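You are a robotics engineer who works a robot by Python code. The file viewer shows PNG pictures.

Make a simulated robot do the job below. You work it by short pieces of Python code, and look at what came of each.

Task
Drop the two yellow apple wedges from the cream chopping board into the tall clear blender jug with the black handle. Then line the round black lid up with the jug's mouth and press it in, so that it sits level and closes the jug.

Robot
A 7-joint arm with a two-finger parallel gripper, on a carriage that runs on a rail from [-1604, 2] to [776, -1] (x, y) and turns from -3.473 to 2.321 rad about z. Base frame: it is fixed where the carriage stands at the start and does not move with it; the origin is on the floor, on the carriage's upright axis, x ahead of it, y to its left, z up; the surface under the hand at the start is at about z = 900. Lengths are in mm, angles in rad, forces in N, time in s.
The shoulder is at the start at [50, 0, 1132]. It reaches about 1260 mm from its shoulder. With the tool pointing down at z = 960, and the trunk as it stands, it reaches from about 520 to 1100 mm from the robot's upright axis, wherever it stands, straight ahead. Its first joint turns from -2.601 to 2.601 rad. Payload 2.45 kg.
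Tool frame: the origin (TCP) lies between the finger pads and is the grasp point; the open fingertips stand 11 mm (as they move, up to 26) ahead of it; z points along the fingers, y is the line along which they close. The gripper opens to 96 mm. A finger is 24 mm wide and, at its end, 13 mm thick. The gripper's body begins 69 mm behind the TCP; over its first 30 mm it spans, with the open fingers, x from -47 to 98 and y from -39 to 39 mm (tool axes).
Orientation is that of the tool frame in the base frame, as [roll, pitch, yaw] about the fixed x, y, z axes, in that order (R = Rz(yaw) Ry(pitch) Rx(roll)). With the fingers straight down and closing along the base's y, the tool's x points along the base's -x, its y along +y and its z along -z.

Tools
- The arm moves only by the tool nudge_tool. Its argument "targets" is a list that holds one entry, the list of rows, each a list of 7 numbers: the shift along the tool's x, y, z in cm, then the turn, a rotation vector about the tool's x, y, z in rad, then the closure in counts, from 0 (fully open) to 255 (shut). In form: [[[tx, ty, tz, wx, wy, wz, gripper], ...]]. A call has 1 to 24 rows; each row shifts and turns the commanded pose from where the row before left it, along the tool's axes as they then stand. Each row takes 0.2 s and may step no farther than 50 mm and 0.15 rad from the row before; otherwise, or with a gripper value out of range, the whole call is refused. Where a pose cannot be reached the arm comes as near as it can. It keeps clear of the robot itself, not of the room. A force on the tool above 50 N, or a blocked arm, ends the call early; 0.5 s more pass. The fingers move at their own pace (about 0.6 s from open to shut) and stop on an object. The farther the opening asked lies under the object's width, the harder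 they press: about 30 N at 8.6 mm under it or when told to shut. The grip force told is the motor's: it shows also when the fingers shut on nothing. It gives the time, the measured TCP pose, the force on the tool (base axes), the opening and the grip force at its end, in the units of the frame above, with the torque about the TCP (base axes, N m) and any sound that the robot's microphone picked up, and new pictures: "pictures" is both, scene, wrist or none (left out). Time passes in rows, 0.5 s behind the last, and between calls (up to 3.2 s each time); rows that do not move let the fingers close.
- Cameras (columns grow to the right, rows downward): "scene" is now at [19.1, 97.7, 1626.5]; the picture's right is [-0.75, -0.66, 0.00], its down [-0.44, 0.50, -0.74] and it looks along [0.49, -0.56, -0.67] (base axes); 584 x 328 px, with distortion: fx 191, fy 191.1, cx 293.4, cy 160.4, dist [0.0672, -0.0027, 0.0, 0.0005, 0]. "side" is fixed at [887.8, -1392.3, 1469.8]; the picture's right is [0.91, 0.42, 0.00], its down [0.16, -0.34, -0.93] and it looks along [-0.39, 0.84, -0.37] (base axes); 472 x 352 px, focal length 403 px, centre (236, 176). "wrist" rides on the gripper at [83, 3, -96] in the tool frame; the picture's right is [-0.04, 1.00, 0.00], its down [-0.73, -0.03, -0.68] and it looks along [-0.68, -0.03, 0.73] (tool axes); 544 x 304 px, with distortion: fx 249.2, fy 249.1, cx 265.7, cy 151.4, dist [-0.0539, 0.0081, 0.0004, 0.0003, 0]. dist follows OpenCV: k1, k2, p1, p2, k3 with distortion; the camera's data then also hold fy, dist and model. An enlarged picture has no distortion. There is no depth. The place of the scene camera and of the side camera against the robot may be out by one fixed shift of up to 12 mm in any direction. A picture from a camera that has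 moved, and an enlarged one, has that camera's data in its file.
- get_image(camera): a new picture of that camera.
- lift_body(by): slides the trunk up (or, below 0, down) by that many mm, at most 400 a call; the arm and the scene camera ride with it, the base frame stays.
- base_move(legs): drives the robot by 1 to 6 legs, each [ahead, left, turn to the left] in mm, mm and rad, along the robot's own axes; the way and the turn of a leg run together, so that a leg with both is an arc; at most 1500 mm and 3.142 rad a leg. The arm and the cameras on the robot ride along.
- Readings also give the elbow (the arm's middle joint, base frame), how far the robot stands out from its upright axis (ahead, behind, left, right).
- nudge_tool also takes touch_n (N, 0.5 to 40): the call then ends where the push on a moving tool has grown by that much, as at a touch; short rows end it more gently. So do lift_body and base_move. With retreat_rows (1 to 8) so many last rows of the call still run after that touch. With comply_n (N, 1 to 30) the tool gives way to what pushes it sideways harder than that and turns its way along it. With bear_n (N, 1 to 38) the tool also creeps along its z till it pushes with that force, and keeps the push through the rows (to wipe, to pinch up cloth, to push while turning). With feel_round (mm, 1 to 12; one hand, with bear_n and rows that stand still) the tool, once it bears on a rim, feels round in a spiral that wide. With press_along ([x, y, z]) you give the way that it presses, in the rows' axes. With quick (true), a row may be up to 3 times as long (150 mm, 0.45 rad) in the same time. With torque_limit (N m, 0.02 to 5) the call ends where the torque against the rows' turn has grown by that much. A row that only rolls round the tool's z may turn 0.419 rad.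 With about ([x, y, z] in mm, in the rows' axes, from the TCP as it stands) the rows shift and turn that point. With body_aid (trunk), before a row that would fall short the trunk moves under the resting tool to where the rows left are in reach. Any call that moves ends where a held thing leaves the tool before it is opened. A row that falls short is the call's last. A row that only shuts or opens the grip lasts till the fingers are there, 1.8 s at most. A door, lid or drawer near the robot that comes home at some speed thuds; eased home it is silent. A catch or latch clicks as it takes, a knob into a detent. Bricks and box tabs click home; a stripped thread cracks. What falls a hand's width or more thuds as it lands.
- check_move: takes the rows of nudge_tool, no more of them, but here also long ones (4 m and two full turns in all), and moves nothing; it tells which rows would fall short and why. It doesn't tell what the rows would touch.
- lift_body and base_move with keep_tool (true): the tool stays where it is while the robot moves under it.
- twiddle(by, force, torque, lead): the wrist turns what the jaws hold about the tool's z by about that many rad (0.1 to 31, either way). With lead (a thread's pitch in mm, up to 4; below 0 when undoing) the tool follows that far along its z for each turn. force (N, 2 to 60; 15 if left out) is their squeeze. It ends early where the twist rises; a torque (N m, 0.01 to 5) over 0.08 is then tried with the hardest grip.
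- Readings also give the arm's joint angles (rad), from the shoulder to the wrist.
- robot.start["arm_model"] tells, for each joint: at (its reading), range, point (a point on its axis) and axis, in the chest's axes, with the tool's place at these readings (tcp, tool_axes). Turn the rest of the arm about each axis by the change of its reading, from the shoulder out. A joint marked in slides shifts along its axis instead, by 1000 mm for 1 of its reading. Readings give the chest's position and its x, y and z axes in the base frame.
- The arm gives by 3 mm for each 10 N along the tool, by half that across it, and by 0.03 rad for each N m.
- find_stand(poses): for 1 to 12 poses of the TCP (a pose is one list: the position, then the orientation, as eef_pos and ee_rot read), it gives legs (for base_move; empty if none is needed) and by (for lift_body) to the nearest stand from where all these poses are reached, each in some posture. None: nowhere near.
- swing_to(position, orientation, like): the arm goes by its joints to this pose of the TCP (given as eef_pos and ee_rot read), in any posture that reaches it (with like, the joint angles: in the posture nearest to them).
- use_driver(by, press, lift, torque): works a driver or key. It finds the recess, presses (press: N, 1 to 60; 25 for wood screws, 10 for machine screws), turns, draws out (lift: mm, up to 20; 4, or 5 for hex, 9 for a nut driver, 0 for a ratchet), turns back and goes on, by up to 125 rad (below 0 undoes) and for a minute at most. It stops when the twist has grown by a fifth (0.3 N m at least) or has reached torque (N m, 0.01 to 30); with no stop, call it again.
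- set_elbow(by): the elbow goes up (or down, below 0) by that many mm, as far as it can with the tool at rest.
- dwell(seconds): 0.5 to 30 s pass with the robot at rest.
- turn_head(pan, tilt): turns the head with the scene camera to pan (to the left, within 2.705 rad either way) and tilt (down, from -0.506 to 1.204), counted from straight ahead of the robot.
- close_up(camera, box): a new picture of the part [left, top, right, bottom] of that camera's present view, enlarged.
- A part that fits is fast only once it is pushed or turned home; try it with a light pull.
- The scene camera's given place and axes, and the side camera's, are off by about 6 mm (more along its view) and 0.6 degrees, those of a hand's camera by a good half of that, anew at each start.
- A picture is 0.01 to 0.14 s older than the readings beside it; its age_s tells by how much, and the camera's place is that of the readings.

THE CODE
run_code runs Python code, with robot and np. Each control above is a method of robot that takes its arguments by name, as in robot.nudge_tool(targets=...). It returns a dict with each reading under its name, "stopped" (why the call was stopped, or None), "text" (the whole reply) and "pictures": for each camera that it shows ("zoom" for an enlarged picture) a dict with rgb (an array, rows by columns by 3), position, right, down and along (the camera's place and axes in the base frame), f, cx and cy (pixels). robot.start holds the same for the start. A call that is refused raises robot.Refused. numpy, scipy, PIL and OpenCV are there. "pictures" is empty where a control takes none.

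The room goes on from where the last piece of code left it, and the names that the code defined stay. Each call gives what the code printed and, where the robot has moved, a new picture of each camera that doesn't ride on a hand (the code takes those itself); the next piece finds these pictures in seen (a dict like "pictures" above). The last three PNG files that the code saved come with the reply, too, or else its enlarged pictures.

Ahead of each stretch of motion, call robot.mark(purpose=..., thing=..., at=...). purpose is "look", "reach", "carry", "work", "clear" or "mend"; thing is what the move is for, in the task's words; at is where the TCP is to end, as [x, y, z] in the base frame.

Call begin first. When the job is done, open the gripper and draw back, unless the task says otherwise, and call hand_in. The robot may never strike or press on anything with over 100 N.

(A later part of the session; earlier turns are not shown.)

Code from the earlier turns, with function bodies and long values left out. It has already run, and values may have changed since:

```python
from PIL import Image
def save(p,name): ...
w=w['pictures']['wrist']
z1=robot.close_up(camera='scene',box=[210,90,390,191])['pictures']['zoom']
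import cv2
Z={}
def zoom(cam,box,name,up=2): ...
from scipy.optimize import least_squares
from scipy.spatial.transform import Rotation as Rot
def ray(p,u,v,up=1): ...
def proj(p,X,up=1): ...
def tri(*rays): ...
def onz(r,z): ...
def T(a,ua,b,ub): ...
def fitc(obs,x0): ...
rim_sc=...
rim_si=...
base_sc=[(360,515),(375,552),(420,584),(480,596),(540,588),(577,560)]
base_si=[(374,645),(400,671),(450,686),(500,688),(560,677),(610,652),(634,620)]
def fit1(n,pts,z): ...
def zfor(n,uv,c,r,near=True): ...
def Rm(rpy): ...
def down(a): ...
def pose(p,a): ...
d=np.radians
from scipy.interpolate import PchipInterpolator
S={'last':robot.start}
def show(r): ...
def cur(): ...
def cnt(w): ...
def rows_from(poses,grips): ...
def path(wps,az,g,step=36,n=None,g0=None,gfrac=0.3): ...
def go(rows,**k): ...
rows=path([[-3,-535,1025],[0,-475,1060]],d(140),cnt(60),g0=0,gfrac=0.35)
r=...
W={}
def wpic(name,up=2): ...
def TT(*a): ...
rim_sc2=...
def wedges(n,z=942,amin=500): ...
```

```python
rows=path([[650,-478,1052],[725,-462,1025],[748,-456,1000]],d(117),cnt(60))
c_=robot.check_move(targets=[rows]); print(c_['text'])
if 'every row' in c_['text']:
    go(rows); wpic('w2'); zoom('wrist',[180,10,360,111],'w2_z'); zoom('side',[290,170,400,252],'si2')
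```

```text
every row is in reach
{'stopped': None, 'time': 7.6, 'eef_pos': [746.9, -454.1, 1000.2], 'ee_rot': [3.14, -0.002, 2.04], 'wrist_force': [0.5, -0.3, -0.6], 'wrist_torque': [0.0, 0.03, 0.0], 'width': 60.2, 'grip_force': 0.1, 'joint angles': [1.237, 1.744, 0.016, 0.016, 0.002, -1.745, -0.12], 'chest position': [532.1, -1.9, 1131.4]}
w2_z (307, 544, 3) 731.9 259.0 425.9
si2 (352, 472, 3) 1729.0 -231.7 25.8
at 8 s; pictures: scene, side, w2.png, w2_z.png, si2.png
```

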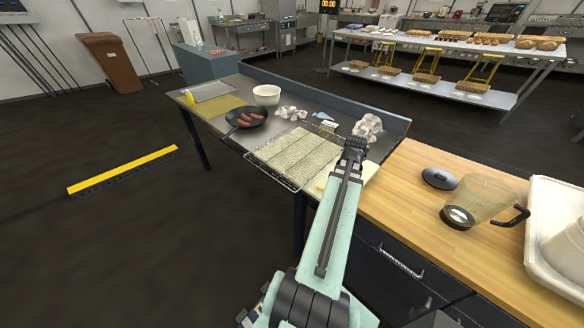

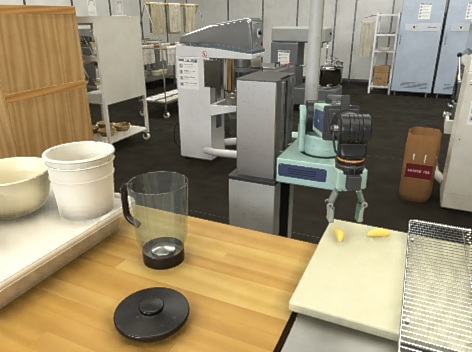

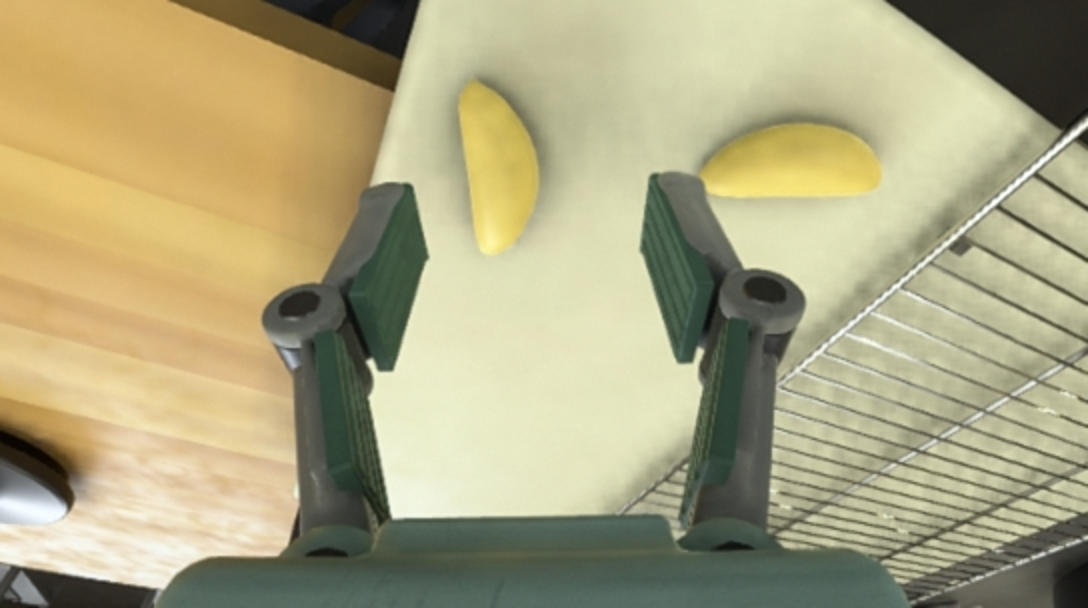

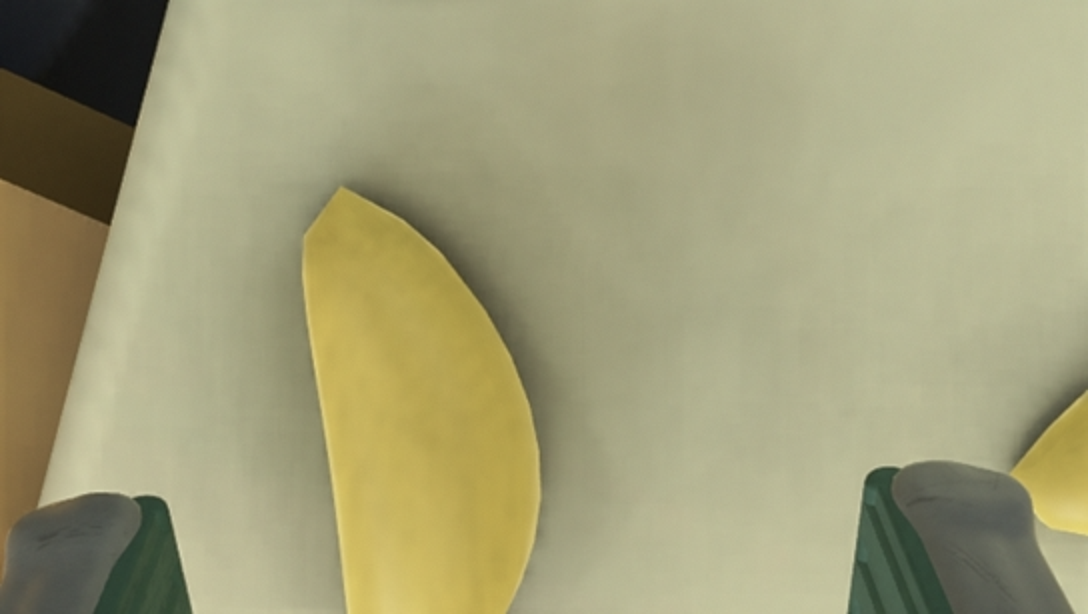

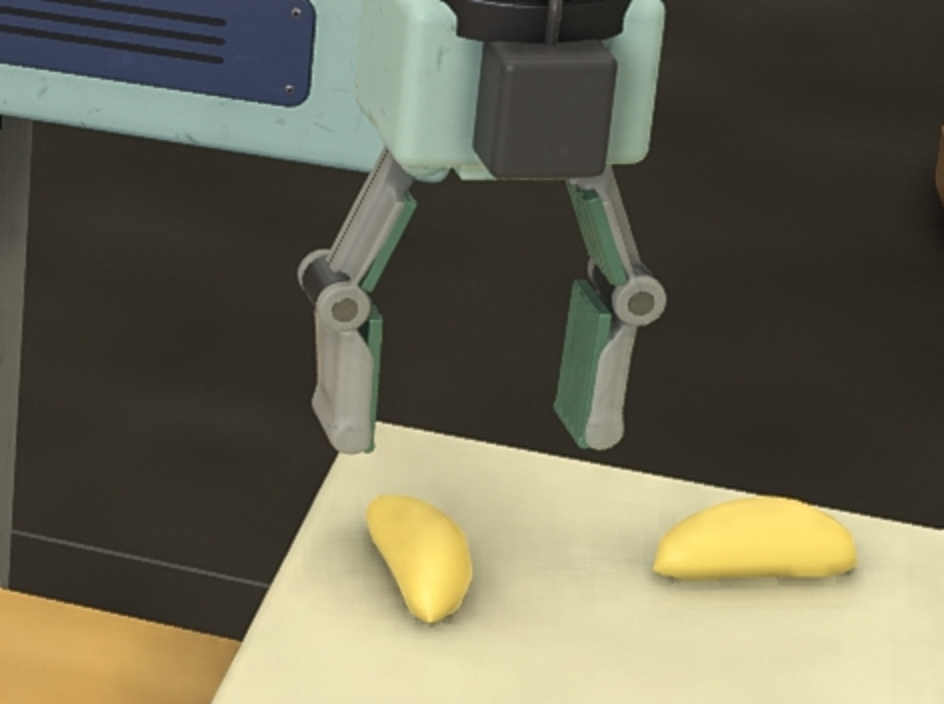

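```python
def camof(n): return 'scene' if n.startswith('sc') else 'side' if n.startswith('si') else 'wrist'
PTS={
'An':[('sc_w',(684,425)),('sc2_w',(723,387)),('w2_z',(343,187))],
'Af':[('si_w',(240,438)),('w2',(492,254))],
'Bm':[('sc_w',(509,320)),('si_w',(545,368)),('sc2_w',(471,232)),('w1',(837,362))],
'foot':[('sc_w',(255,208)),('si_r',(713,268)),('sc2_w',(136,68)),('w1',(914,420)),('w2',(962,248))],
'cone':[('sc_j',(484,463)),('si_j',(498,541)),('sc2_j',(443,472))],
'knob':[('sc_j',(507,193)),('si_l',(466,240)),('w1_l',(198,415))],
'ctr':[('sc_w',(796,492)),('sc2_w',(795,433))],
'h1':[('sc_j',(712,272)),('si_j',(308,157)),('sc2_j',(908,379))],
}
del PTS['ctr']
# tool features: (picture, uv, name, sx, sy)
TF=[('w2',(299,303),'pin',1,-1),('w2',(765,289),'pin',1,1),('si2',(343,308),'pin',-1,-1),('si2',(641,302),'pin',-1,1),
('w2',(411,184),'tip',1,-1),('w2',(428,256),'tip',-1,-1),('w2',(651,175),'tip',1,1),('w2',(640,247),'tip',-1,1),
('si2',(374,451),'tip',-1,-1),('si2',(582,447),'tip',-1,1),('si2',(555,408),'tip',1,1)]
W['si2']=W['w2']
CI={'scene':0,'side':1,'wrist':2}
def corr(n,x):
    p=dict(Z[n]); e=x[6*CI[camof(n)]:][:6]
    M=np.stack([p['right'],p['down'],p['along']],1); p['position']=np.array(p['position'])+M@e[:3]
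    M=M@Rot.from_rotvec(e[3:]).as_matrix(); p['right'],p['down'],p['along']=M.T; return p
CIRC={'rim':([('sc_j',rim_sc),('si_j',rim_si),('sc2_j',rim_sc2)],[360,-680,1105,68])}
def BA():
    names=list(PTS); cn=list(CIRC)
    x0=np.r_[np.zeros(18),13,38,-15,11,22,np.concatenate([TT(*PTS[k])[0] for k in names]),np.concatenate([CIRC[k][1] for k in cn])]
    sig=np.r_[[6,6,8,.008,.008,.008]*2,[2.5,2.5,3,.005,.005,.005]]
    def res(x):
        C={}
        def g(n):
            if n not in C: C[n]=corr(n,x)
            return C[n]
        r=list(x[:18]/sig)+[(x[22]-22)/1.0]
        def add(n,uv,X,s):
            o,dd=ray(g(n),*uv,2); D=np.linalg.norm(X-o); r.extend(np.cross(X-o,dd)/(s+D*0.0007))
        for n,uv,k,sx,sy in TF:
            t=np.array([sx*x[18],sy*x[19],x[20]]) if k=='pin' else np.array([sx*x[21],sy*30.1,x[22]])
            add(n,uv,np.array(W[n]['eef_pos'])+Rm(W[n]['ee_rot'])@t,0.3)
        for i,k in enumerate(names):
            for n,uv in PTS[k]: add(n,uv,x[23+3*i:26+3*i],0.6)
        b=23+3*len(names)
        for i,k in enumerate(cn):
            c=x[b+4*i:b+4*i+4]
            for n,pts in CIRC[k][0]:
                for uv in pts:
                    P=onz(ray(g(n),*uv,2),c[2]); r.append((np.hypot(*(P[:2]-c[:2]))-c[3])/2.5)
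        return np.array(r)
    s=least_squares(res,x0,loss='soft_l1',x_scale='jac'); x=s.x
    print('cost',round(s.cost,1),len(s.fun)); print(x[:18].reshape(3,6).round(4)); print('tool',x[18:23].round(1))
    out={k:x[23+3*i:26+3*i] for i,k in enumerate(names)}; b=23+3*len(names)
    out.update({k:x[b+4*i:b+4*i+4] for i,k in enumerate(cn)})
    for k in out: print(k,out[k].round(1))
    return x,out
np.set_printoptions(suppress=True)
X,OUT=BA()
def wedge_est(n,z):
    o=Z[n]; Z[n]=corr(n,X); wedges(n,z,300); Z[n]=o
for z in (936,940,944):
    print(z)
    for n in ('w2','sc2_w','si_w','sc_w'): wedge_est(n,z)
```

```text
cost 13.1 165
[[ 2.5095  0.5442 -3.6582  0.0018  0.007  -0.0079]
 [-4.8657  2.0168  1.5631 -0.0026 -0.0042  0.0026]
 [ 0.0055  4.0619  8.6463  0.0017 -0.0007  0.0019]]
tool [ 13.1  42.7 -24.4  11.4  22. ]
An [ 721.5 -441.5  936. ]
Af [ 750.5 -499.   938. ]
Bm [ 804.5 -439.9  937.5]
foot [ 911.4 -417.6  942.7]
cone [ 355.4 -693.2  933.3]
knob [ 458.8 -883.9  937.6]
h1 [ 278.2 -688.3 1079.6]
rim [ 355.  -691.  1105.3   68.7]
936
w2 [190. 272.] mean [ 637.1 -573.1] boxc [ 621.4 -606.8] size [141.7 334.8] az 66.2
w2 [496. 167.] mean [ 739.6 -466.5] boxc [ 741.9 -468.2] size [24.5 64.6] az 117.7
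w2 [793. 164.] mean [ 831.3 -421.7] boxc [ 831.7 -420.5] size [27.4 65.6] az 23.8
sc2_w [1014.  314.] mean [ 673.5 -521.3] boxc [ 670.5 -530.2] size [ 37.8 175.9] az 91.3
sc2_w [364. 214.] mean [ 831.1 -424. ] boxc [ 830.5 -423. ] size [31.2 61.3] az 26.1
sc2_w [713. 290.] mean [ 741.3 -469.4] boxc [ 743.  -469.1] size [24.4 67.7] az 116.6
si_w [227. 344.] mean [ 738.7 -457.5] boxc [ 740.1 -459.7] size [28.7 76.3] az 110.4
si_w [684. 329.] mean [ 829.4 -409. ] boxc [ 827.6 -412.3] size [48.1 71.8] az 49.6
sc_w [416. 307.] mean [ 834.5 -424.6] boxc [ 834.8 -423.5] size [36.6 67.1] az 16.8
sc_w [700. 351.] mean [ 746.8 -471.7] boxc [ 746.2 -469.4] size [29.1 72.5] az 123.2
sc_w [1069.  372.] mean [ 649.6 -544.9] boxc [ 647.5 -536.8] size [39.5 76.2] az 82.3
sc_w [871. 481.] mean [ 657.  -462.6] boxc [ 652.3 -466.1] size [22.5 50.9] az 98.2
940
w2 [190. 272.] mean [ 639.1 -568.3] boxc [ 623.9 -601.2] size [138.  326.2] az 66.2
w2 [496. 167.] mean [ 739.  -464.5] boxc [ 741.2 -466.1] size [23.9 63. ] az 117.7
w2 [793. 164.] mean [ 828.3 -420.8] boxc [ 828.8 -419.7] size [26.7 63.9] az 23.8
sc2_w [1014.  314.] mean [ 672.8 -517.7] boxc [ 669.7 -526.6] size [ 37.6 174.9] az 91.3
sc2_w [364. 214.] mean [ 829.4 -420.9] boxc [ 828.8 -420. ] size [31. 61.] az 26.1
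sc2_w [713. 290.] mean [ 740.2 -466.1] boxc [ 741.9 -465.8] size [24.3 67.3] az 116.6
si_w [227. 344.] mean [ 739.8 -464.6] boxc [ 741.1 -466.7] size [28.4 75.7] az 110.4
si_w [684. 329.] mean [ 829.8 -416.4] boxc [ 828.  -419.7] size [47.8 71.3] az 49.6
sc_w [416. 307.] mean [ 829.8 -421.6] boxc [ 830.1 -420.5] size [36.3 66.7] az 16.8
sc_w [700. 351.] mean [ 742.6 -468.4] boxc [ 741.9 -466.1] size [29.  72.1] az 123.2
sc_w [1069.  372.] mean [ 645.9 -541.2] boxc [ 643.8 -533.2] size [39.3 75.7] az 82.3
sc_w [871. 481.] mean [ 653.3 -459.3] boxc [ 648.6 -462.9] size [22.4 50.6] az 98.2
944
w2 [190. 272.] mean [ 641.2 -563.6] boxc [ 626.3 -595.5] size [134.4 317.6] az 66.2
w2 [496. 167.] mean [ 738.4 -462.4] boxc [ 740.5 -464. ] size [23.3 61.3] az 117.7
w2 [793. 164.] mean [ 825.4 -419.9] boxc [ 825.8 -418.9] size [26.  62.2] az 23.8
sc2_w [1014.  314.] mean [ 672.  -514.1] boxc [ 669. -523.] size [ 37.4 173.9] az 91.3
sc2_w [364. 214.] mean [ 827.8 -417.9] boxc [ 827.2 -417. ] size [30.8 60.6] az 26.1
sc2_w [713. 290.] mean [ 739.  -462.9] boxc [ 740.7 -462.5] size [24.1 66.9] az 116.6
si_w [227. 344.] mean [ 740.9 -471.6] boxc [ 742.2 -473.7] size [28.2 75.2] az 110.4
si_w [684. 329.] mean [ 830.2 -423.8] boxc [ 828.5 -427.1] size [47.4 70.8] az 49.6
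sc_w [416. 307.] mean [ 825.  -418.6] boxc [ 825.3 -417.5] size [36.1 66.4] az 16.8
sc_w [700. 351.] mean [ 738.3 -465.1] boxc [ 737.7 -462.8] size [28.8 71.7] az 123.2
sc_w [1069.  372.] mean [ 642.2 -537.5] boxc [ 640.2 -529.5] size [39.  75.3] az 82.3
sc_w [871. 481.] mean [ 649.6 -456.1] boxc [ 645.  -459.6] size [22.2 50.3] az 98.2
at 8 s; pictures: none, as the robot has not moved
```

```python
Z['w0']=w; W['w0']=robot.start
def crop(n,box,k,name):
    im=Image.fromarray(np.asarray(Z[n]['rgb']).astype(np.uint8)).crop(box); im=im.resize((im.width*k,im.height*k),Image.BICUBIC); 
    if name: im.save(name)
    return im
def pair(n,b1,b2,k,name):
    a=crop(n,b1,k,None);b=crop(n,b2,k,None); im=Image.new('RGB',(a.width+b.width,a.height)); im.paste(a,(0,0)); im.paste(b,(a.width,0)); im.save(name)
pair('w0',(60,90,200,220),(340,90,480,220),4,'f0.png')
pair('w2',(100,70,240,200),(290,70,430,200),4,'f2.png')
```

```text
at 8 s; pictures: f0.png, f2.png
```

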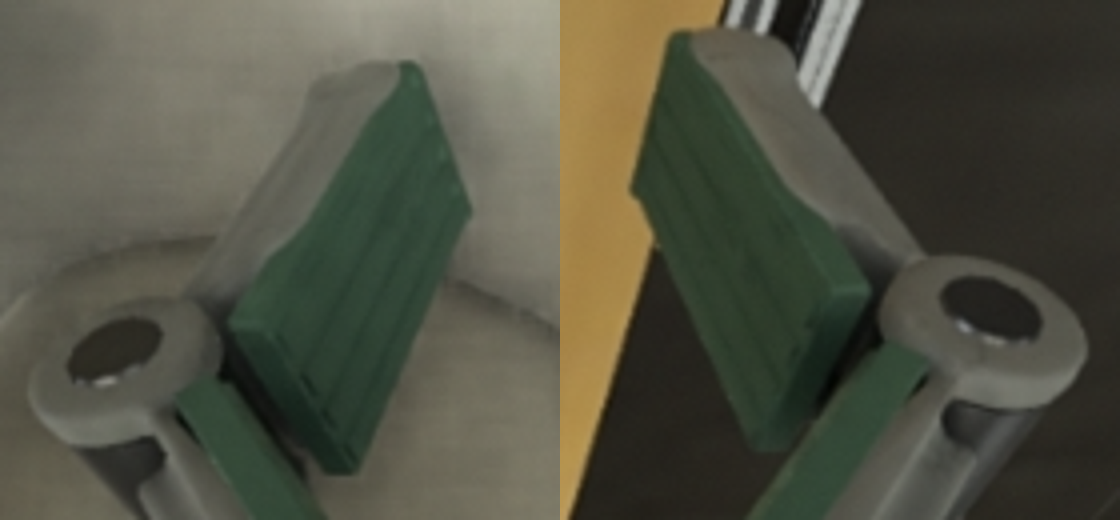

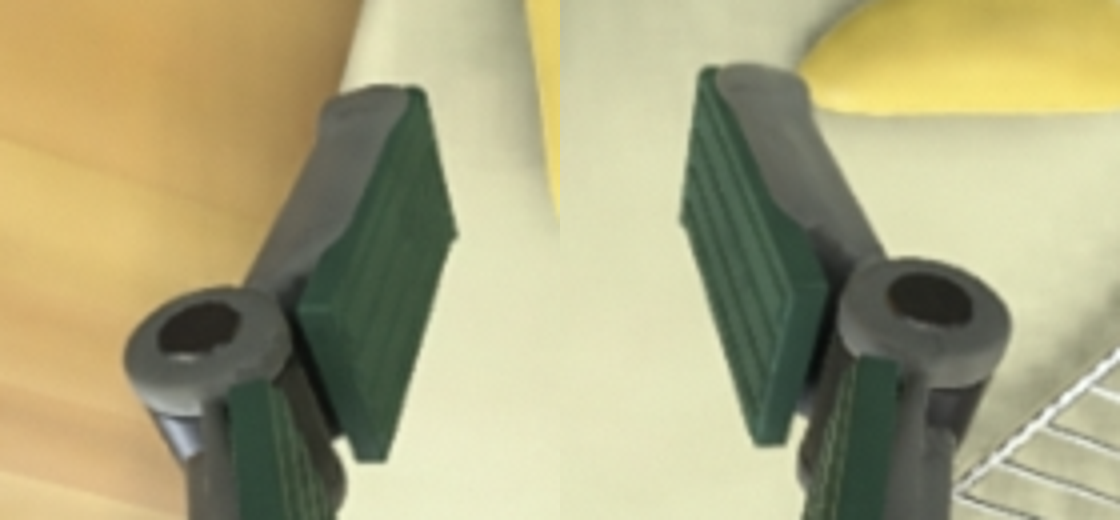

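```python
def c2(u,v,x0,y0,k=4): return (((u+.5)/k+x0)*2-.5,((v+.5)/k+y0)*2-.5)
TF=[('w2',c2(199,329,100,70),'pin',1,-1),('w2',c2(930-560,298,290,70),'pin',1,1),('si2',(343,308),'pin',-1,-1),('si2',(641,302),'pin',-1,1),
('w2',c2(423,87,100,70),'tip',1,-1),('w2',c2(457,236,100,70),'tip',-1,-1),('w2',c2(701-560,67,290,70),'tip',1,1),('w2',c2(680-560,217,290,70),'tip',-1,1),
('si2',(374,451),'tip',-1,-1),('si2',(582,447),'tip',-1,1),('si2',(555,408),'tip',1,1),
('w0',c2(114,350,60,90),'pin',1,-1),('w0',c2(991-560,308,340,90),'pin',1,1),
('w0',c2(416,61,60,90),'tip',1,-1),('w0',c2(473,210,60,90),'tip',-1,-1),('w0',c2(671-560,31,340,90),'tip',1,1),('w0',c2(629-560,189,340,90),'tip',-1,1)]
for n,uv,k,sx,sy in TF:
    if n[0]=='w' and k=='tip':
        o,dd=ray(Z[n],*uv,2); R=Rm(W[n]['ee_rot']); o=R.T@(o-np.array(W[n]['eef_pos'])); dd=R.T@dd
        print(n,sx,sy,(o+dd*(sy*W[n]['width']/2-o[1])/dd[1]).round(1))
def BA(verbose=True):
    names=list(PTS); cn=list(CIRC)
    x0=np.r_[np.zeros(18),13,12,-46,11,22,0,np.concatenate([TT(*PTS[k])[0] for k in names]),np.concatenate([CIRC[k][1] for k in cn])]
    sig=np.r_[[6,6,8,.008,.008,.008]*2,[2.5,2.5,4,.005,.005,.005]]
    def res(x):
        C={}
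        def g(n):
            if n not in C: C[n]=corr(n,x)
            return C[n]
        r=list(x[:18]/sig)+[(x[22]-21)/4.0,x[23]/0.7]
        def add(n,uv,X,s):
            o,dd=ray(g(n),*uv,2); D=np.linalg.norm(X-o); r.extend(np.cross(X-o,dd)/(s+D*0.0007))
        for n,uv,k,sx,sy in TF:
            h=W[n]['width']/2; tz=10.7 if h>47 else x[22]
            t=np.array([sx*x[18],sy*(h+x[19]),tz+x[20]]) if k=='pin' else np.array([sx*x[21],sy*(h+x[23]),tz])
            add(n,uv,np.array(W[n]['eef_pos'])+Rm(W[n]['ee_rot'])@t,0.3)
        for i,k in enumerate(names):
            for n,uv in PTS[k]: add(n,uv,x[24+3*i:27+3*i],0.6)
        b=24+3*len(names)
        for i,k in enumerate(cn):
            c=x[b+4*i:b+4*i+4]
            for n,pts in CIRC[k][0]:
                for uv in pts:
                    P=onz(ray(g(n),*uv,2),c[2]); r.append((np.hypot(*(P[:2]-c[:2]))-c[3])/(1.5 if n[0]=='w' else 2.5))
        return np.array(r)
    s=least_squares(res,x0,loss='soft_l1',x_scale='jac',max_nfev=30); x=s.x
    print('cost',round(s.cost,1),len(s.fun)); print(x[:18].reshape(3,6).round(4)); print('tool',x[18:24].round(1))
    out={k:x[24+3*i:27+3*i] for i,k in enumerate(names)}; b=24+3*len(names)
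    out.update({k:x[b+4*i:b+4*i+4] for i,k in enumerate(cn)})
    for k in out: print(k,out[k].round(1))
    return x,out
X,OUT=BA()
for n in ('w2','sc2_w'): wedge_est(n,941)
```

```text
w2 1 -1 [ 19.8 -30.1  18.8]
w2 -1 -1 [ -4.6 -30.1  19.3]
w2 1 1 [21.6 30.1 16.5]
w2 -1 1 [-1.9 30.1 17.2]
w0 1 -1 [ 21.2 -48.2   3.3]
w0 -1 -1 [ -2.9 -48.2   4.1]
w0 1 1 [20.5 48.2  4.7]
w0 -1 1 [-3.6 48.2  4.8]
cost 15.7 184
[[ 2.4203  1.6447 -2.4898  0.001   0.0067 -0.0074]
 [-4.8133  3.008   2.6591 -0.0039 -0.0041  0.0026]
 [ 0.2637  2.453   9.8157  0.0025 -0.0004  0.0021]]
tool [ 13.4  12.7 -47.   11.9  24.7   0.3]
An [ 721.5 -441.   933.8]
Af [ 750.7 -498.8  935.5]
Bm [ 804.7 -439.3  935.1]
foot [ 911.7 -417.1  940.4]
cone [ 355.4 -692.8  930.7]
knob [ 458.6 -883.5  935.1]
h1 [ 278.2 -688.  1077.1]
rim [ 355.  -690.7 1102.8   68.6]
w2 [190. 272.] mean [ 640.8 -564. ] boxc [ 625.9 -596. ] size [135.2 319. ] az 66.2
w2 [496. 167.] mean [ 738.6 -462.3] boxc [ 740.8 -463.9] size [23.4 61.7] az 117.7
w2 [793. 164.] mean [ 826.2 -419.5] boxc [ 826.6 -418.5] size [26.1 62.6] az 23.7
sc2_w [1014.  314.] mean [ 672.2 -514.2] boxc [ 669.2 -523. ] size [ 37.4 173.9] az 91.3
sc2_w [364. 214.] mean [ 828.2 -418. ] boxc [ 827.6 -417. ] size [30.8 60.7] az 26.1
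sc2_w [713. 290.] mean [ 739.3 -462.9] boxc [ 741.  -462.6] size [24.1 67. ] az 116.6
at 8 s; pictures: none, as the robot has not moved
```

```python
def TC(*a): return tri(*[ray(corr(n,X),*uv,2) for n,uv in a])
Z['sc_0']=z1
print('corner',TC(('sc_w',(565,570)),('si_w',(143,167)),('sc2_w',(640,600)),('w1',(888,194))))
print('far corner',TC(('sc_0',(586,249)),('si_r',(240,513)),('w1',(414,453))))
o,dd=ray(corr('sc2_w',X),131,97,2); f=OUT['foot']; 
for z in (920,924,928,932): print(z,onz((o,dd),z).round(1),onz(ray(corr('sc2_w',X),134,77,2),f[2]).round(1))
for n,pts in (('sc_j',base_sc),('si_j',base_si)):
    for z in (896,900):
        P=np.array([onz(ray(corr(n,X),u,v,2),z) for u,v in pts])
        s=least_squares(lambda x:np.hypot(P[:,0]-x[0],P[:,1]-x[1])-51.6,[355,-690]);print(n,z,s.x.round(1))
```

```text
corner (array([ 702. , -372.8,  927.1]), [1.5, 0.8, 1.7, 0.8])
far corner (array([ 702.3, -755.7,  926. ]), [1.2, 0.6, 1.6])
920 [ 917.4 -422.7  920. ] [ 911.1 -414.6  940.4]
924 [ 915.3 -419.7  924. ] [ 911.1 -414.6  940.4]
928 [ 913.2 -416.8  928. ] [ 911.1 -414.6  940.4]
932 [ 911.1 -413.8  932. ] [ 911.1 -414.6  940.4]
sc_j 896 [ 355.9 -691.8]
sc_j 900 [ 354.2 -687.8]
si_j 896 [ 354.  -689.8]
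si_j 900 [ 357.4 -694.3]
at 8 s; pictures: none, as the robot has not moved
```

```python
robot.mark(purpose='reach',thing='first yellow apple wedge',at=[740.5,-464,957])
rows=path([[741.5,-462.5,978],[740.5,-464,957]],d(117),cnt(60),n=5)
r=go(rows,touch_n=5)
if r['stopped'] is None:
    r=go([[0,0,0,0,0,0,cnt(17)]])
wpic('w3'); zoom('side',[290,180,400,262],'si3');
```

```text
{'stopped': None, 'time': 10.0, 'eef_pos': [740.0, -465.5, 958.5], 'ee_rot': [-3.138, -0.001, 2.042], 'wrist_force': [-0.7, 0.3, 0.1], 'wrist_torque': [-0.02, 0.03, 0.01], 'width': 60.2, 'grip_force': 0.1, 'joint angles': [1.255, 1.656, 0.017, 0.017, -0.003, -1.656, -0.141], 'chest position': [532.2, -1.9, 1131.4]}
{'stopped': None, 'time': 10.9, 'eef_pos': [741.9, -465.4, 960.8], 'ee_rot': [-3.14, 0.0, 2.042], 'wrist_force': [2.1, 1.8, 7.9], 'wrist_torque': [0.06, -0.02, 0.0], 'width': 23.4, 'grip_force': 18.1, 'joint angles': [1.257, 1.662, 0.017, 0.017, 0.0, -1.662, -0.141], 'chest position': [532.2, -1.5, 1131.4]}
['mean force: [1.38, 0.97, 4.59]']
si3 (352, 472, 3) 1729.0 -231.7 -17.1
at 11 s; pictures: scene, side, w3.png, si3.png
```

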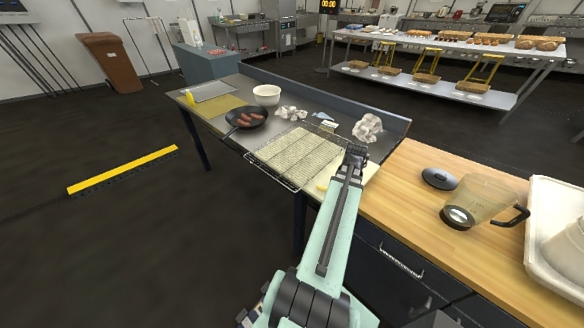

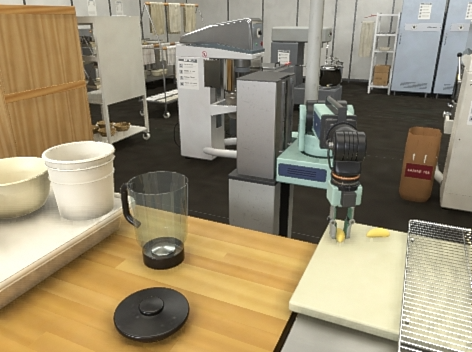

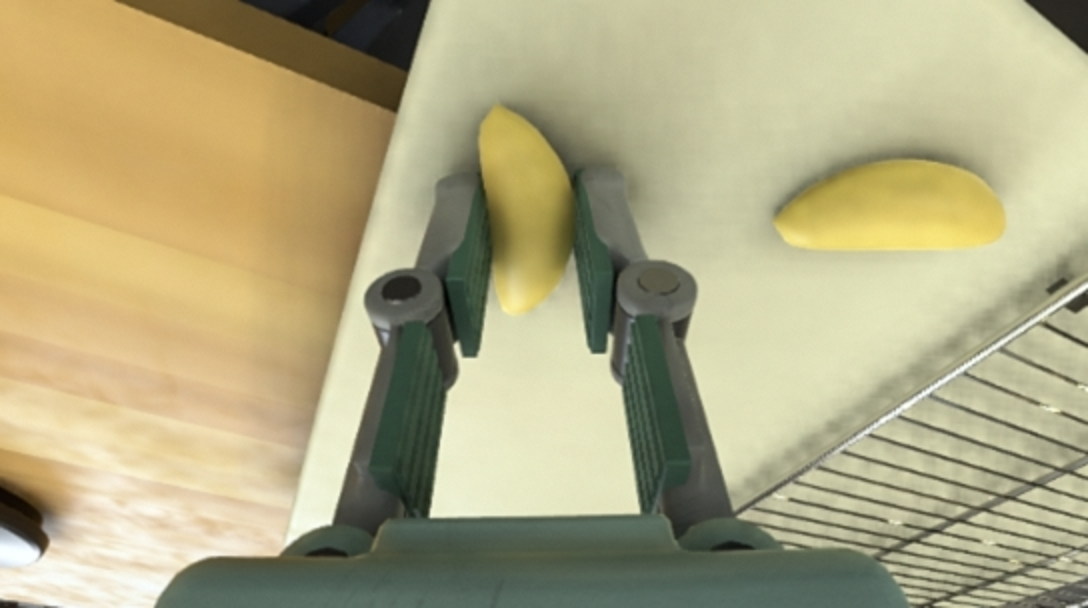

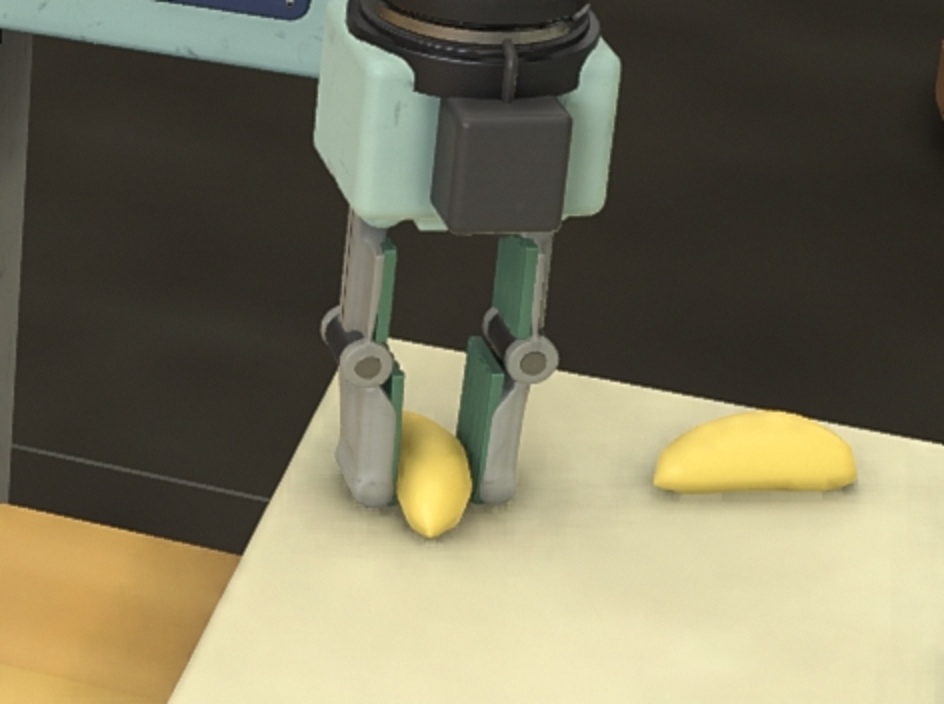

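```python
robot.mark(purpose='carry',thing='first yellow apple wedge',at=[355,-690,1088])
rows=path([[738,-472,1010],[650,-555,1115],[480,-650,1168],[356,-689,1162]],d(160),cnt(17),step=44)
c_=robot.check_move(targets=[rows]); print(len(rows),c_['text'])
if 'every row' in c_['text']:
    go(rows); wpic('w4'); zoom('side',[90,110,240,222],'si4'); W['si4']=S['last']; zoom('scene',[425,140,550,230],'sc4'); W['sc4']=S['last']
```

```text
17 every row is in reach
{'stopped': 'stopped in row 12: the held thing left the tool; the commanded pose is now the measured one', 'time': 13.9, 'eef_pos': [499.9, -641.4, 1160.7], 'ee_rot': [-3.14, 0.001, 2.586], 'wrist_force': [0.1, 0.4, -0.2], 'wrist_torque': [0.0, -0.03, 0.02], 'width': 16.8, 'grip_force': 0.8, 'joint angles': [1.714, 1.936, 0.115, 0.115, -0.002, -1.934, -1.143], 'chest position': [532.1, -1.9, 1131.3]}
['stopped in row 12: the held thing left the tool; the commanded pose is now the measured one']
si4 (352, 472, 3) 1266.4 459.1 207.4
sc4 (327, 584, 3) 720.3 -388.1 74.4
at 14 s; pictures: scene, side, w4.png, si4.png, sc4.png
```

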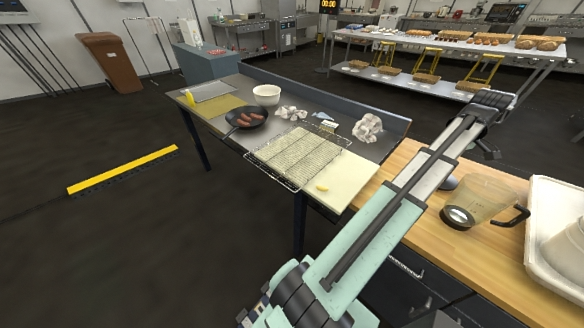

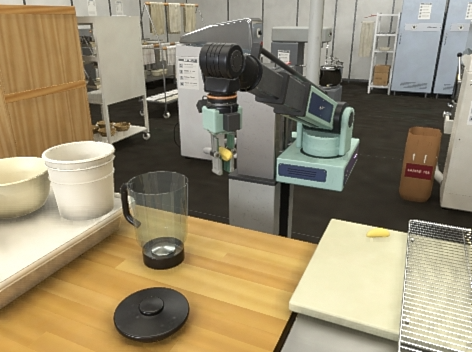

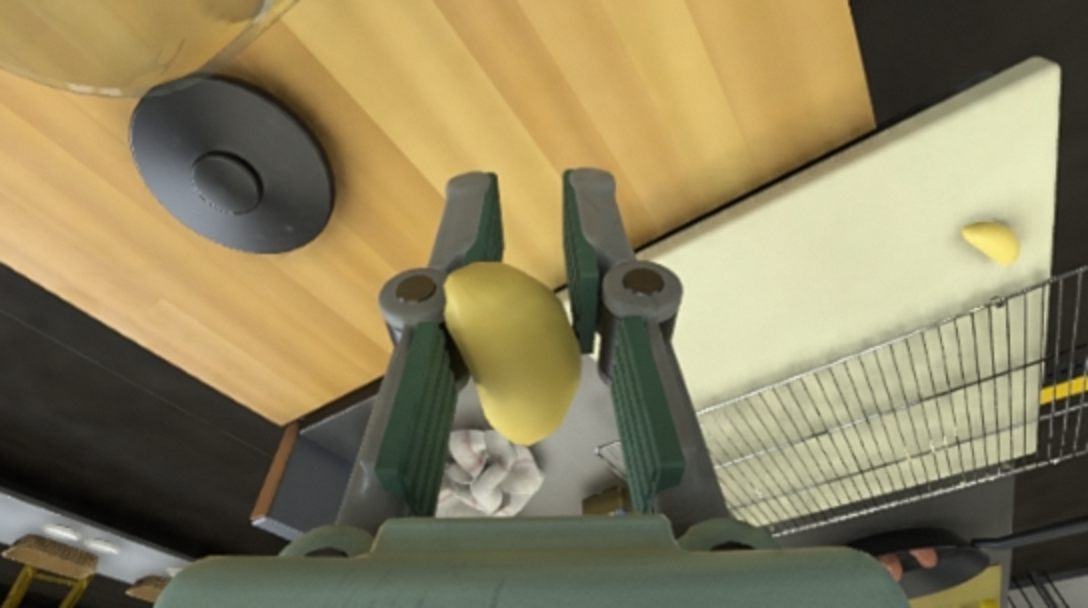

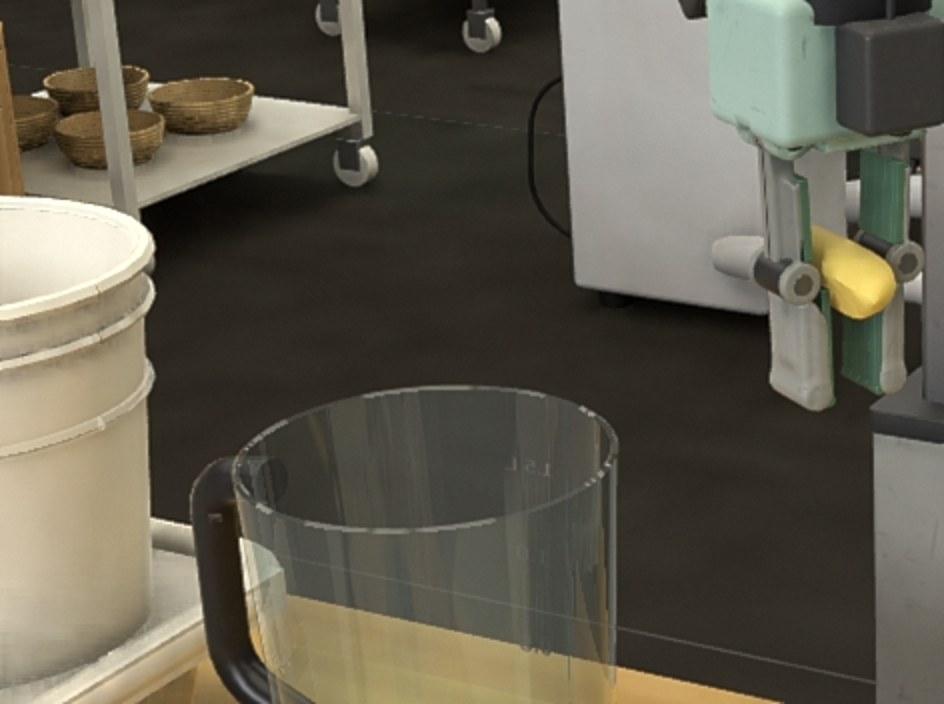

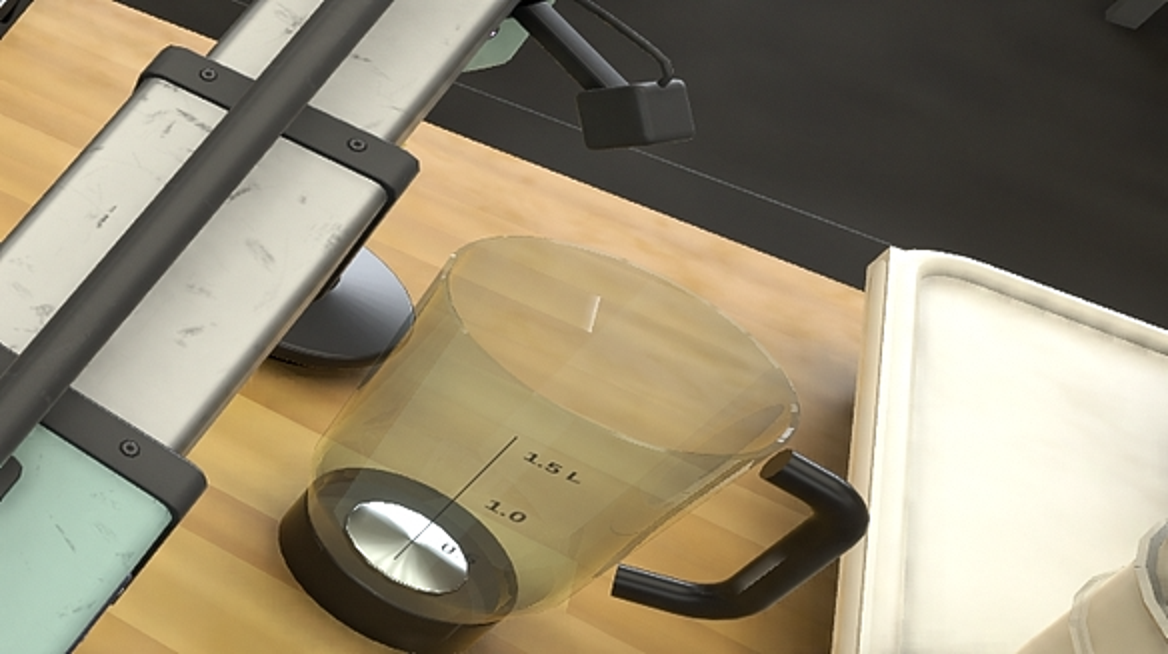

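```python
zoom('side',[192,128,262,180],'si4b'); W['si4b']=S['last']; zoom('wrist',[140,90,390,231],'w4z'); W['w4z']=S['last']; zoom('wrist',[20,20,220,133],'w4l');
```

```text
si4b (352, 472, 3) 2717.0 296.7 324.3
w4z (307, 544, 3) 532.3 273.6 133.7
w4l (307, 544, 3) 627.6 659.3 353.3
at 14 s; pictures: si4b.png, w4z.png, w4l.png
```

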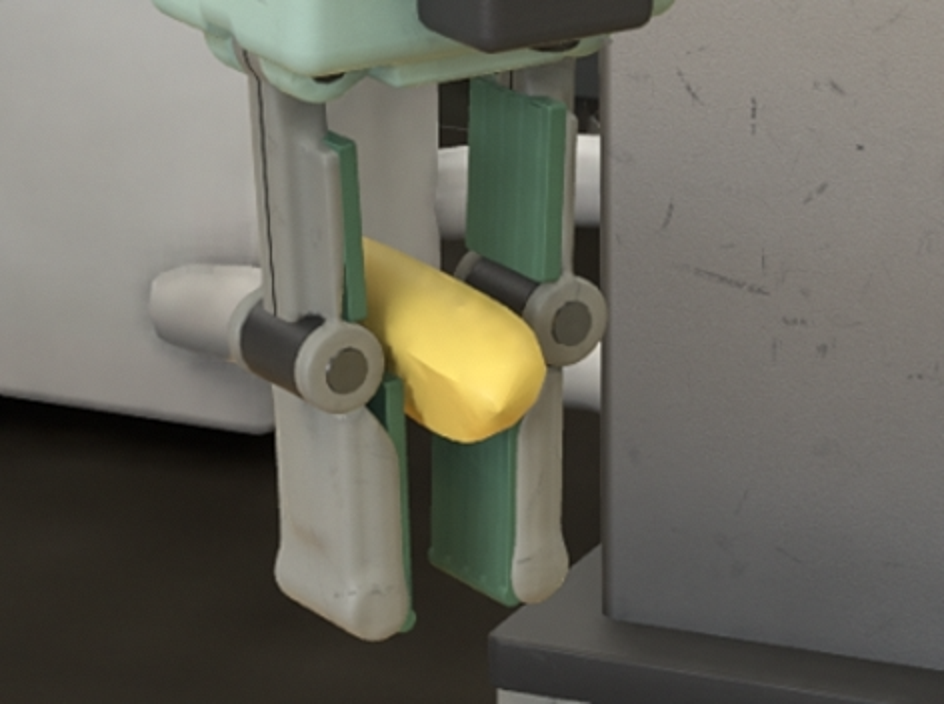

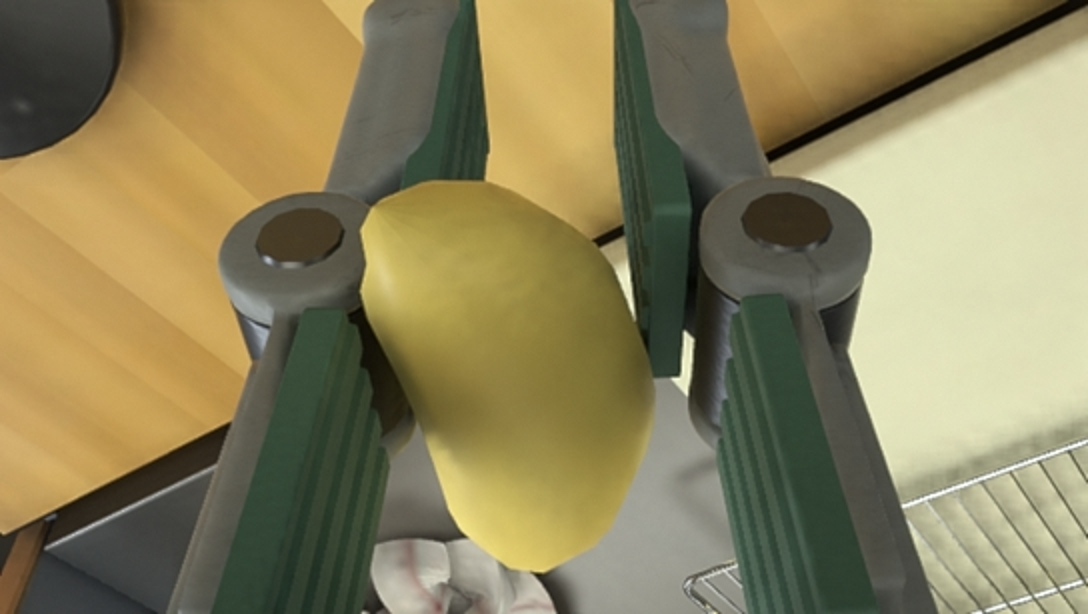

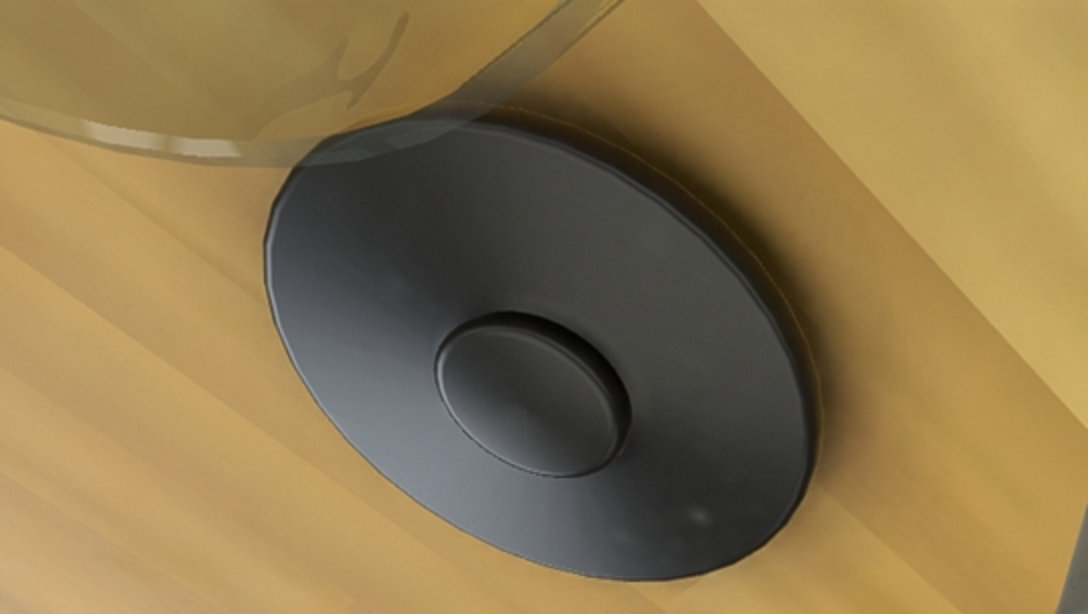

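```python
def toolray(n,uv,r=None):
    r=r or W[n]; o,dd=ray(corr(n,X),*uv,2); R=Rm(r['ee_rot']); return R.T@(o-np.array(r['eef_pos'])),R.T@dd
for z in (-24,-20,-16):
    print(z,onz(toolray('w4z',(372,208)),z).round(1),onz(toolray('w4z',(540,568)),z).round(1),onz(toolray('si4b',(493,425)),z).round(1))
print(tri(toolray('w4z',(540,568)),toolray('si4b',(493,425))))
def onx(r,x): o,dd=r; return (o+dd*(x-o[0])/dd[0]).round(1)
print(onx(toolray('si4b',(346,371)),-13.4),onx(toolray('si4b',(571,323)),-13.4),onx(toolray('w4z',(299,236)),13.4),onx(toolray('w4z',(787,220)),13.4))
```

```text
-24 [ 20.  -14.4 -24. ] [-35.3  -3.2 -24. ] [-56.2 -20.9 -24. ]
-20 [ 16.8 -15.4 -20. ] [-41.7  -3.5 -20. ] [-46.7 -15.  -20. ]
-16 [ 13.5 -16.4 -16. ] [-48.2  -3.8 -16. ] [-37.2  -9.  -16. ]
(array([-40. ,  -6.7, -18.5]), [4.0, 4.0])
[-13.4 -21.7 -20.6] [-13.4  21.1 -20.7] [ 13.4 -22.6 -19.5] [ 13.4  21.3 -19.5]
at 14 s; pictures: none, as the robot has not moved
```

```python
robot.mark(purpose='mend',thing='first yellow apple wedge',at=[349,-686,1110])
p,R,a0=cur()
P=np.array([p,[420,-665,1156],[365,-682,1140],[349,-686,1110]]); s=np.r_[0,np.cumsum(np.linalg.norm(np.diff(P,axis=0),axis=1))]; f=PchipInterpolator(s,P)
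n=20; t=np.arange(1,n+1)/n; mj=lambda t:10*t**3-15*t**4+6*t**5
sm=lambda t:3*t**2-2*t**3
poses=[(f(mj(k)*s[-1]),R@Rot.from_rotvec([0,-0.15*sm(min(1,k/0.35)),0]).as_matrix()) for k in t]
rows=rows_from(poses,[cnt(17)]*n)
c_=robot.check_move(targets=[rows]); print(len(rows),c_['text'])
if 'every row' in c_['text']:
    go(rows); wpic('w5'); zoom('side',[100,130,220,220],'si5'); W['si5']=S['last']; zoom('scene',[425,140,550,230],'sc5'); W['sc5']=S['last']
```

```text
20 every row is in reach
{'stopped': None, 'time': 18.0, 'eef_pos': [348.3, -685.6, 1111.7], 'ee_rot': [-3.138, 0.148, 2.584], 'wrist_force': [-0.1, 0.0, 0.4], 'wrist_torque': [-0.05, 0.03, 0.02], 'width': 16.8, 'grip_force': 1.4, 'joint angles': [1.957, 1.834, 0.141, 0.141, 0.148, -1.801, -1.349], 'chest position': [532.2, -1.9, 1131.4]}
si5 (352, 472, 3) 1575.9 533.2 179.9
sc5 (327, 584, 3) 720.3 -388.1 74.4
at 18 s; pictures: scene, side, w5.png, si5.png, sc5.png
```

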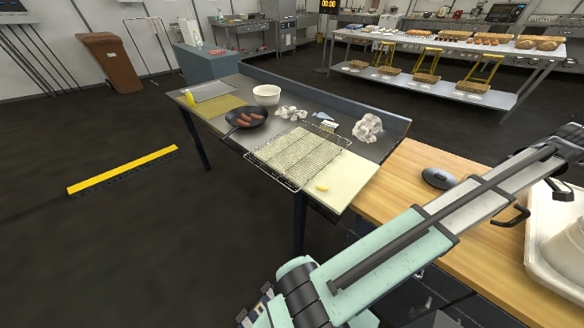

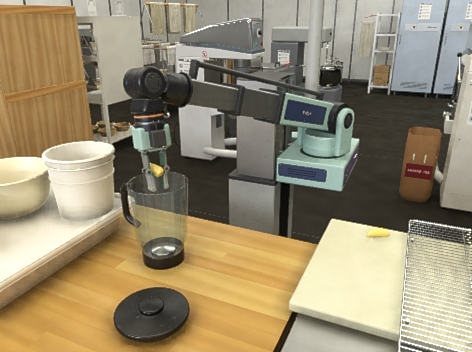

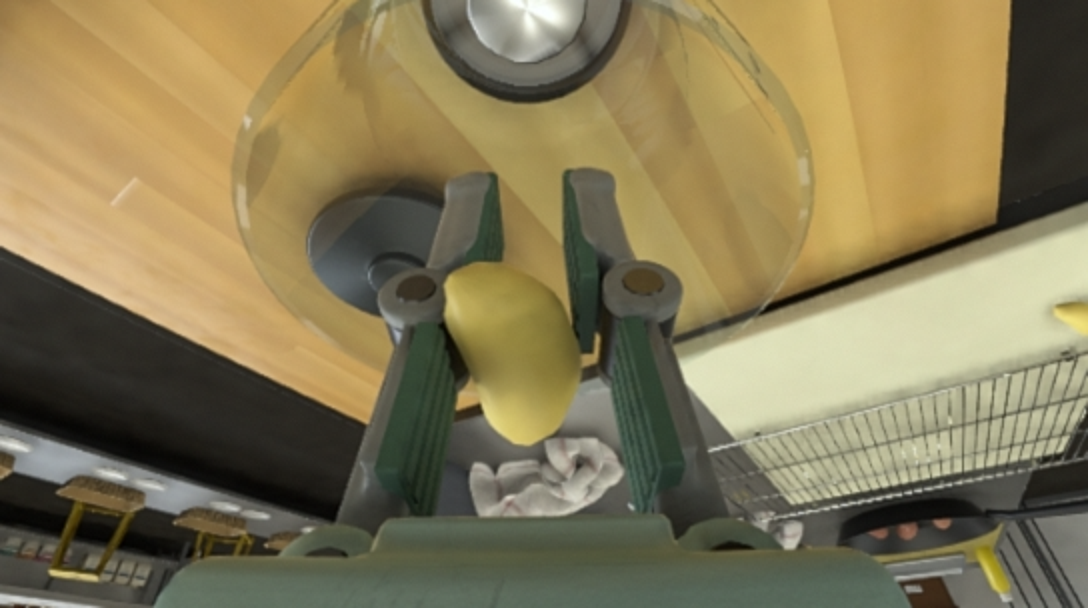

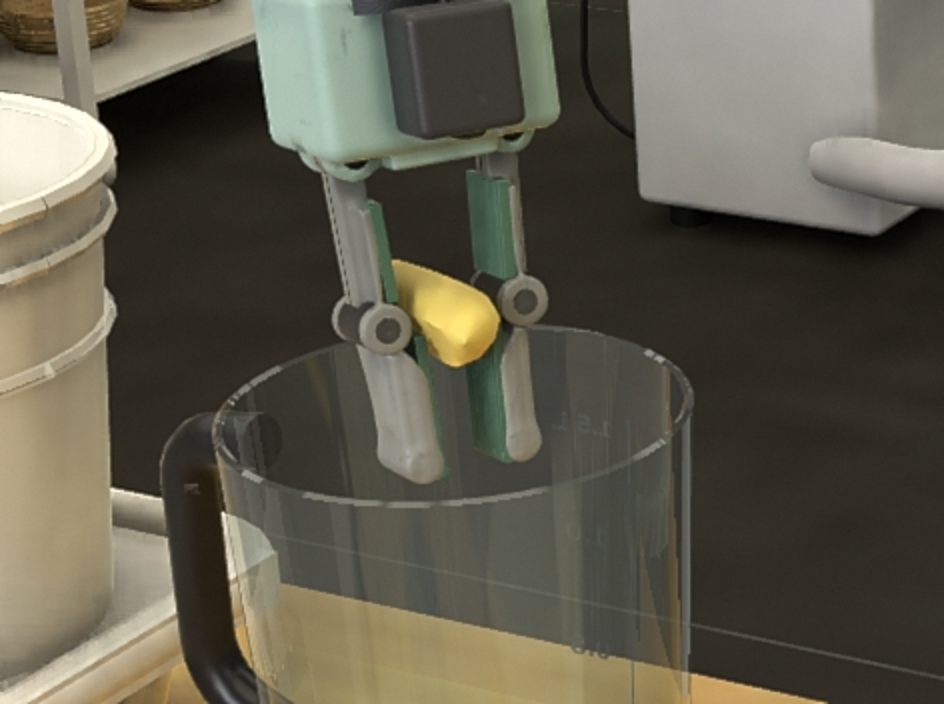

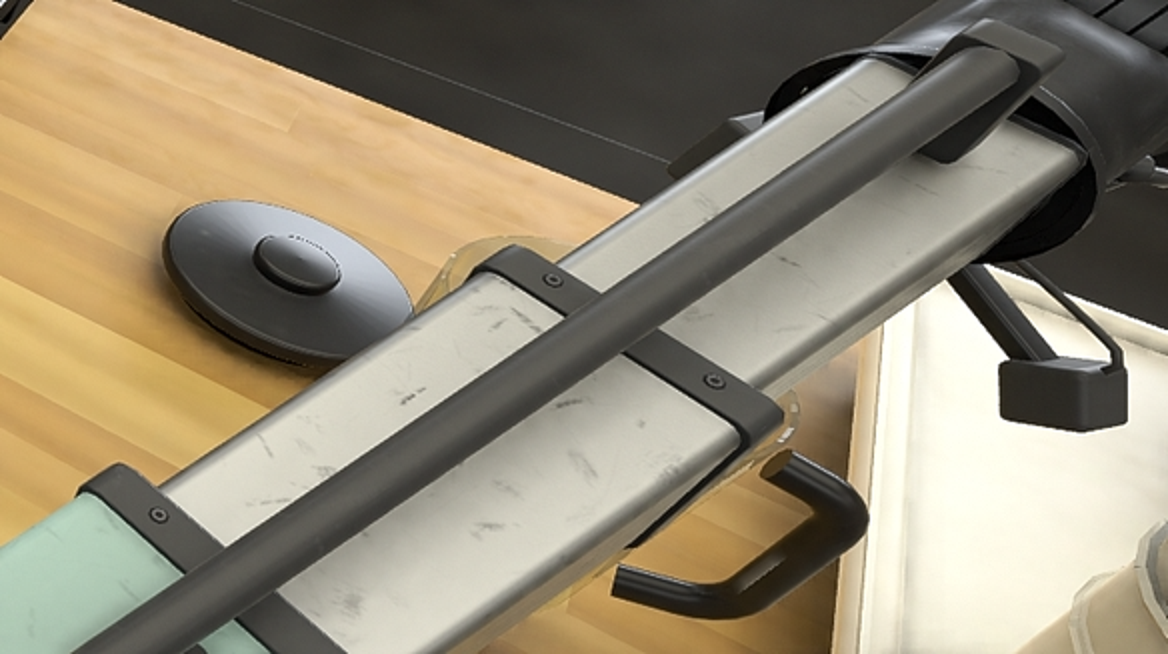

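```python
zoom('wrist',[100,0,430,186],'w5z'); W['w5z']=S['last']
robot.mark(purpose='carry',thing='first yellow apple wedge',at=[350,-687,1080])
rows=path([[350,-687,1080]],d(150),cnt(17),n=4)+[[0,0,0,0,0,0,cnt(56)]]
go(rows); wpic('w6'); zoom('side',[85,140,265,275],'si6'); W['si6']=S['last']
```

```text
w5z (307, 544, 3) 393.7 273.3 250.5
{'stopped': None, 'time': 19.5, 'eef_pos': [349.8, -685.5, 1079.2], 'ee_rot': [3.139, 0.003, 2.615], 'wrist_force': [-0.1, 0.1, 0.7], 'wrist_torque': [0.02, 0.03, -0.01], 'width': 55.6, 'grip_force': 0.1, 'joint angles': [1.913, 1.794, 0.141, 0.141, 0.003, -1.792, -1.372], 'chest position': [532.2, -1.9, 1131.4]}
['heard: thud']
si6 (352, 472, 3) 1050.6 395.1 93.9
at 20 s; pictures: scene, side, w5z.png, w6.png, si6.png
```

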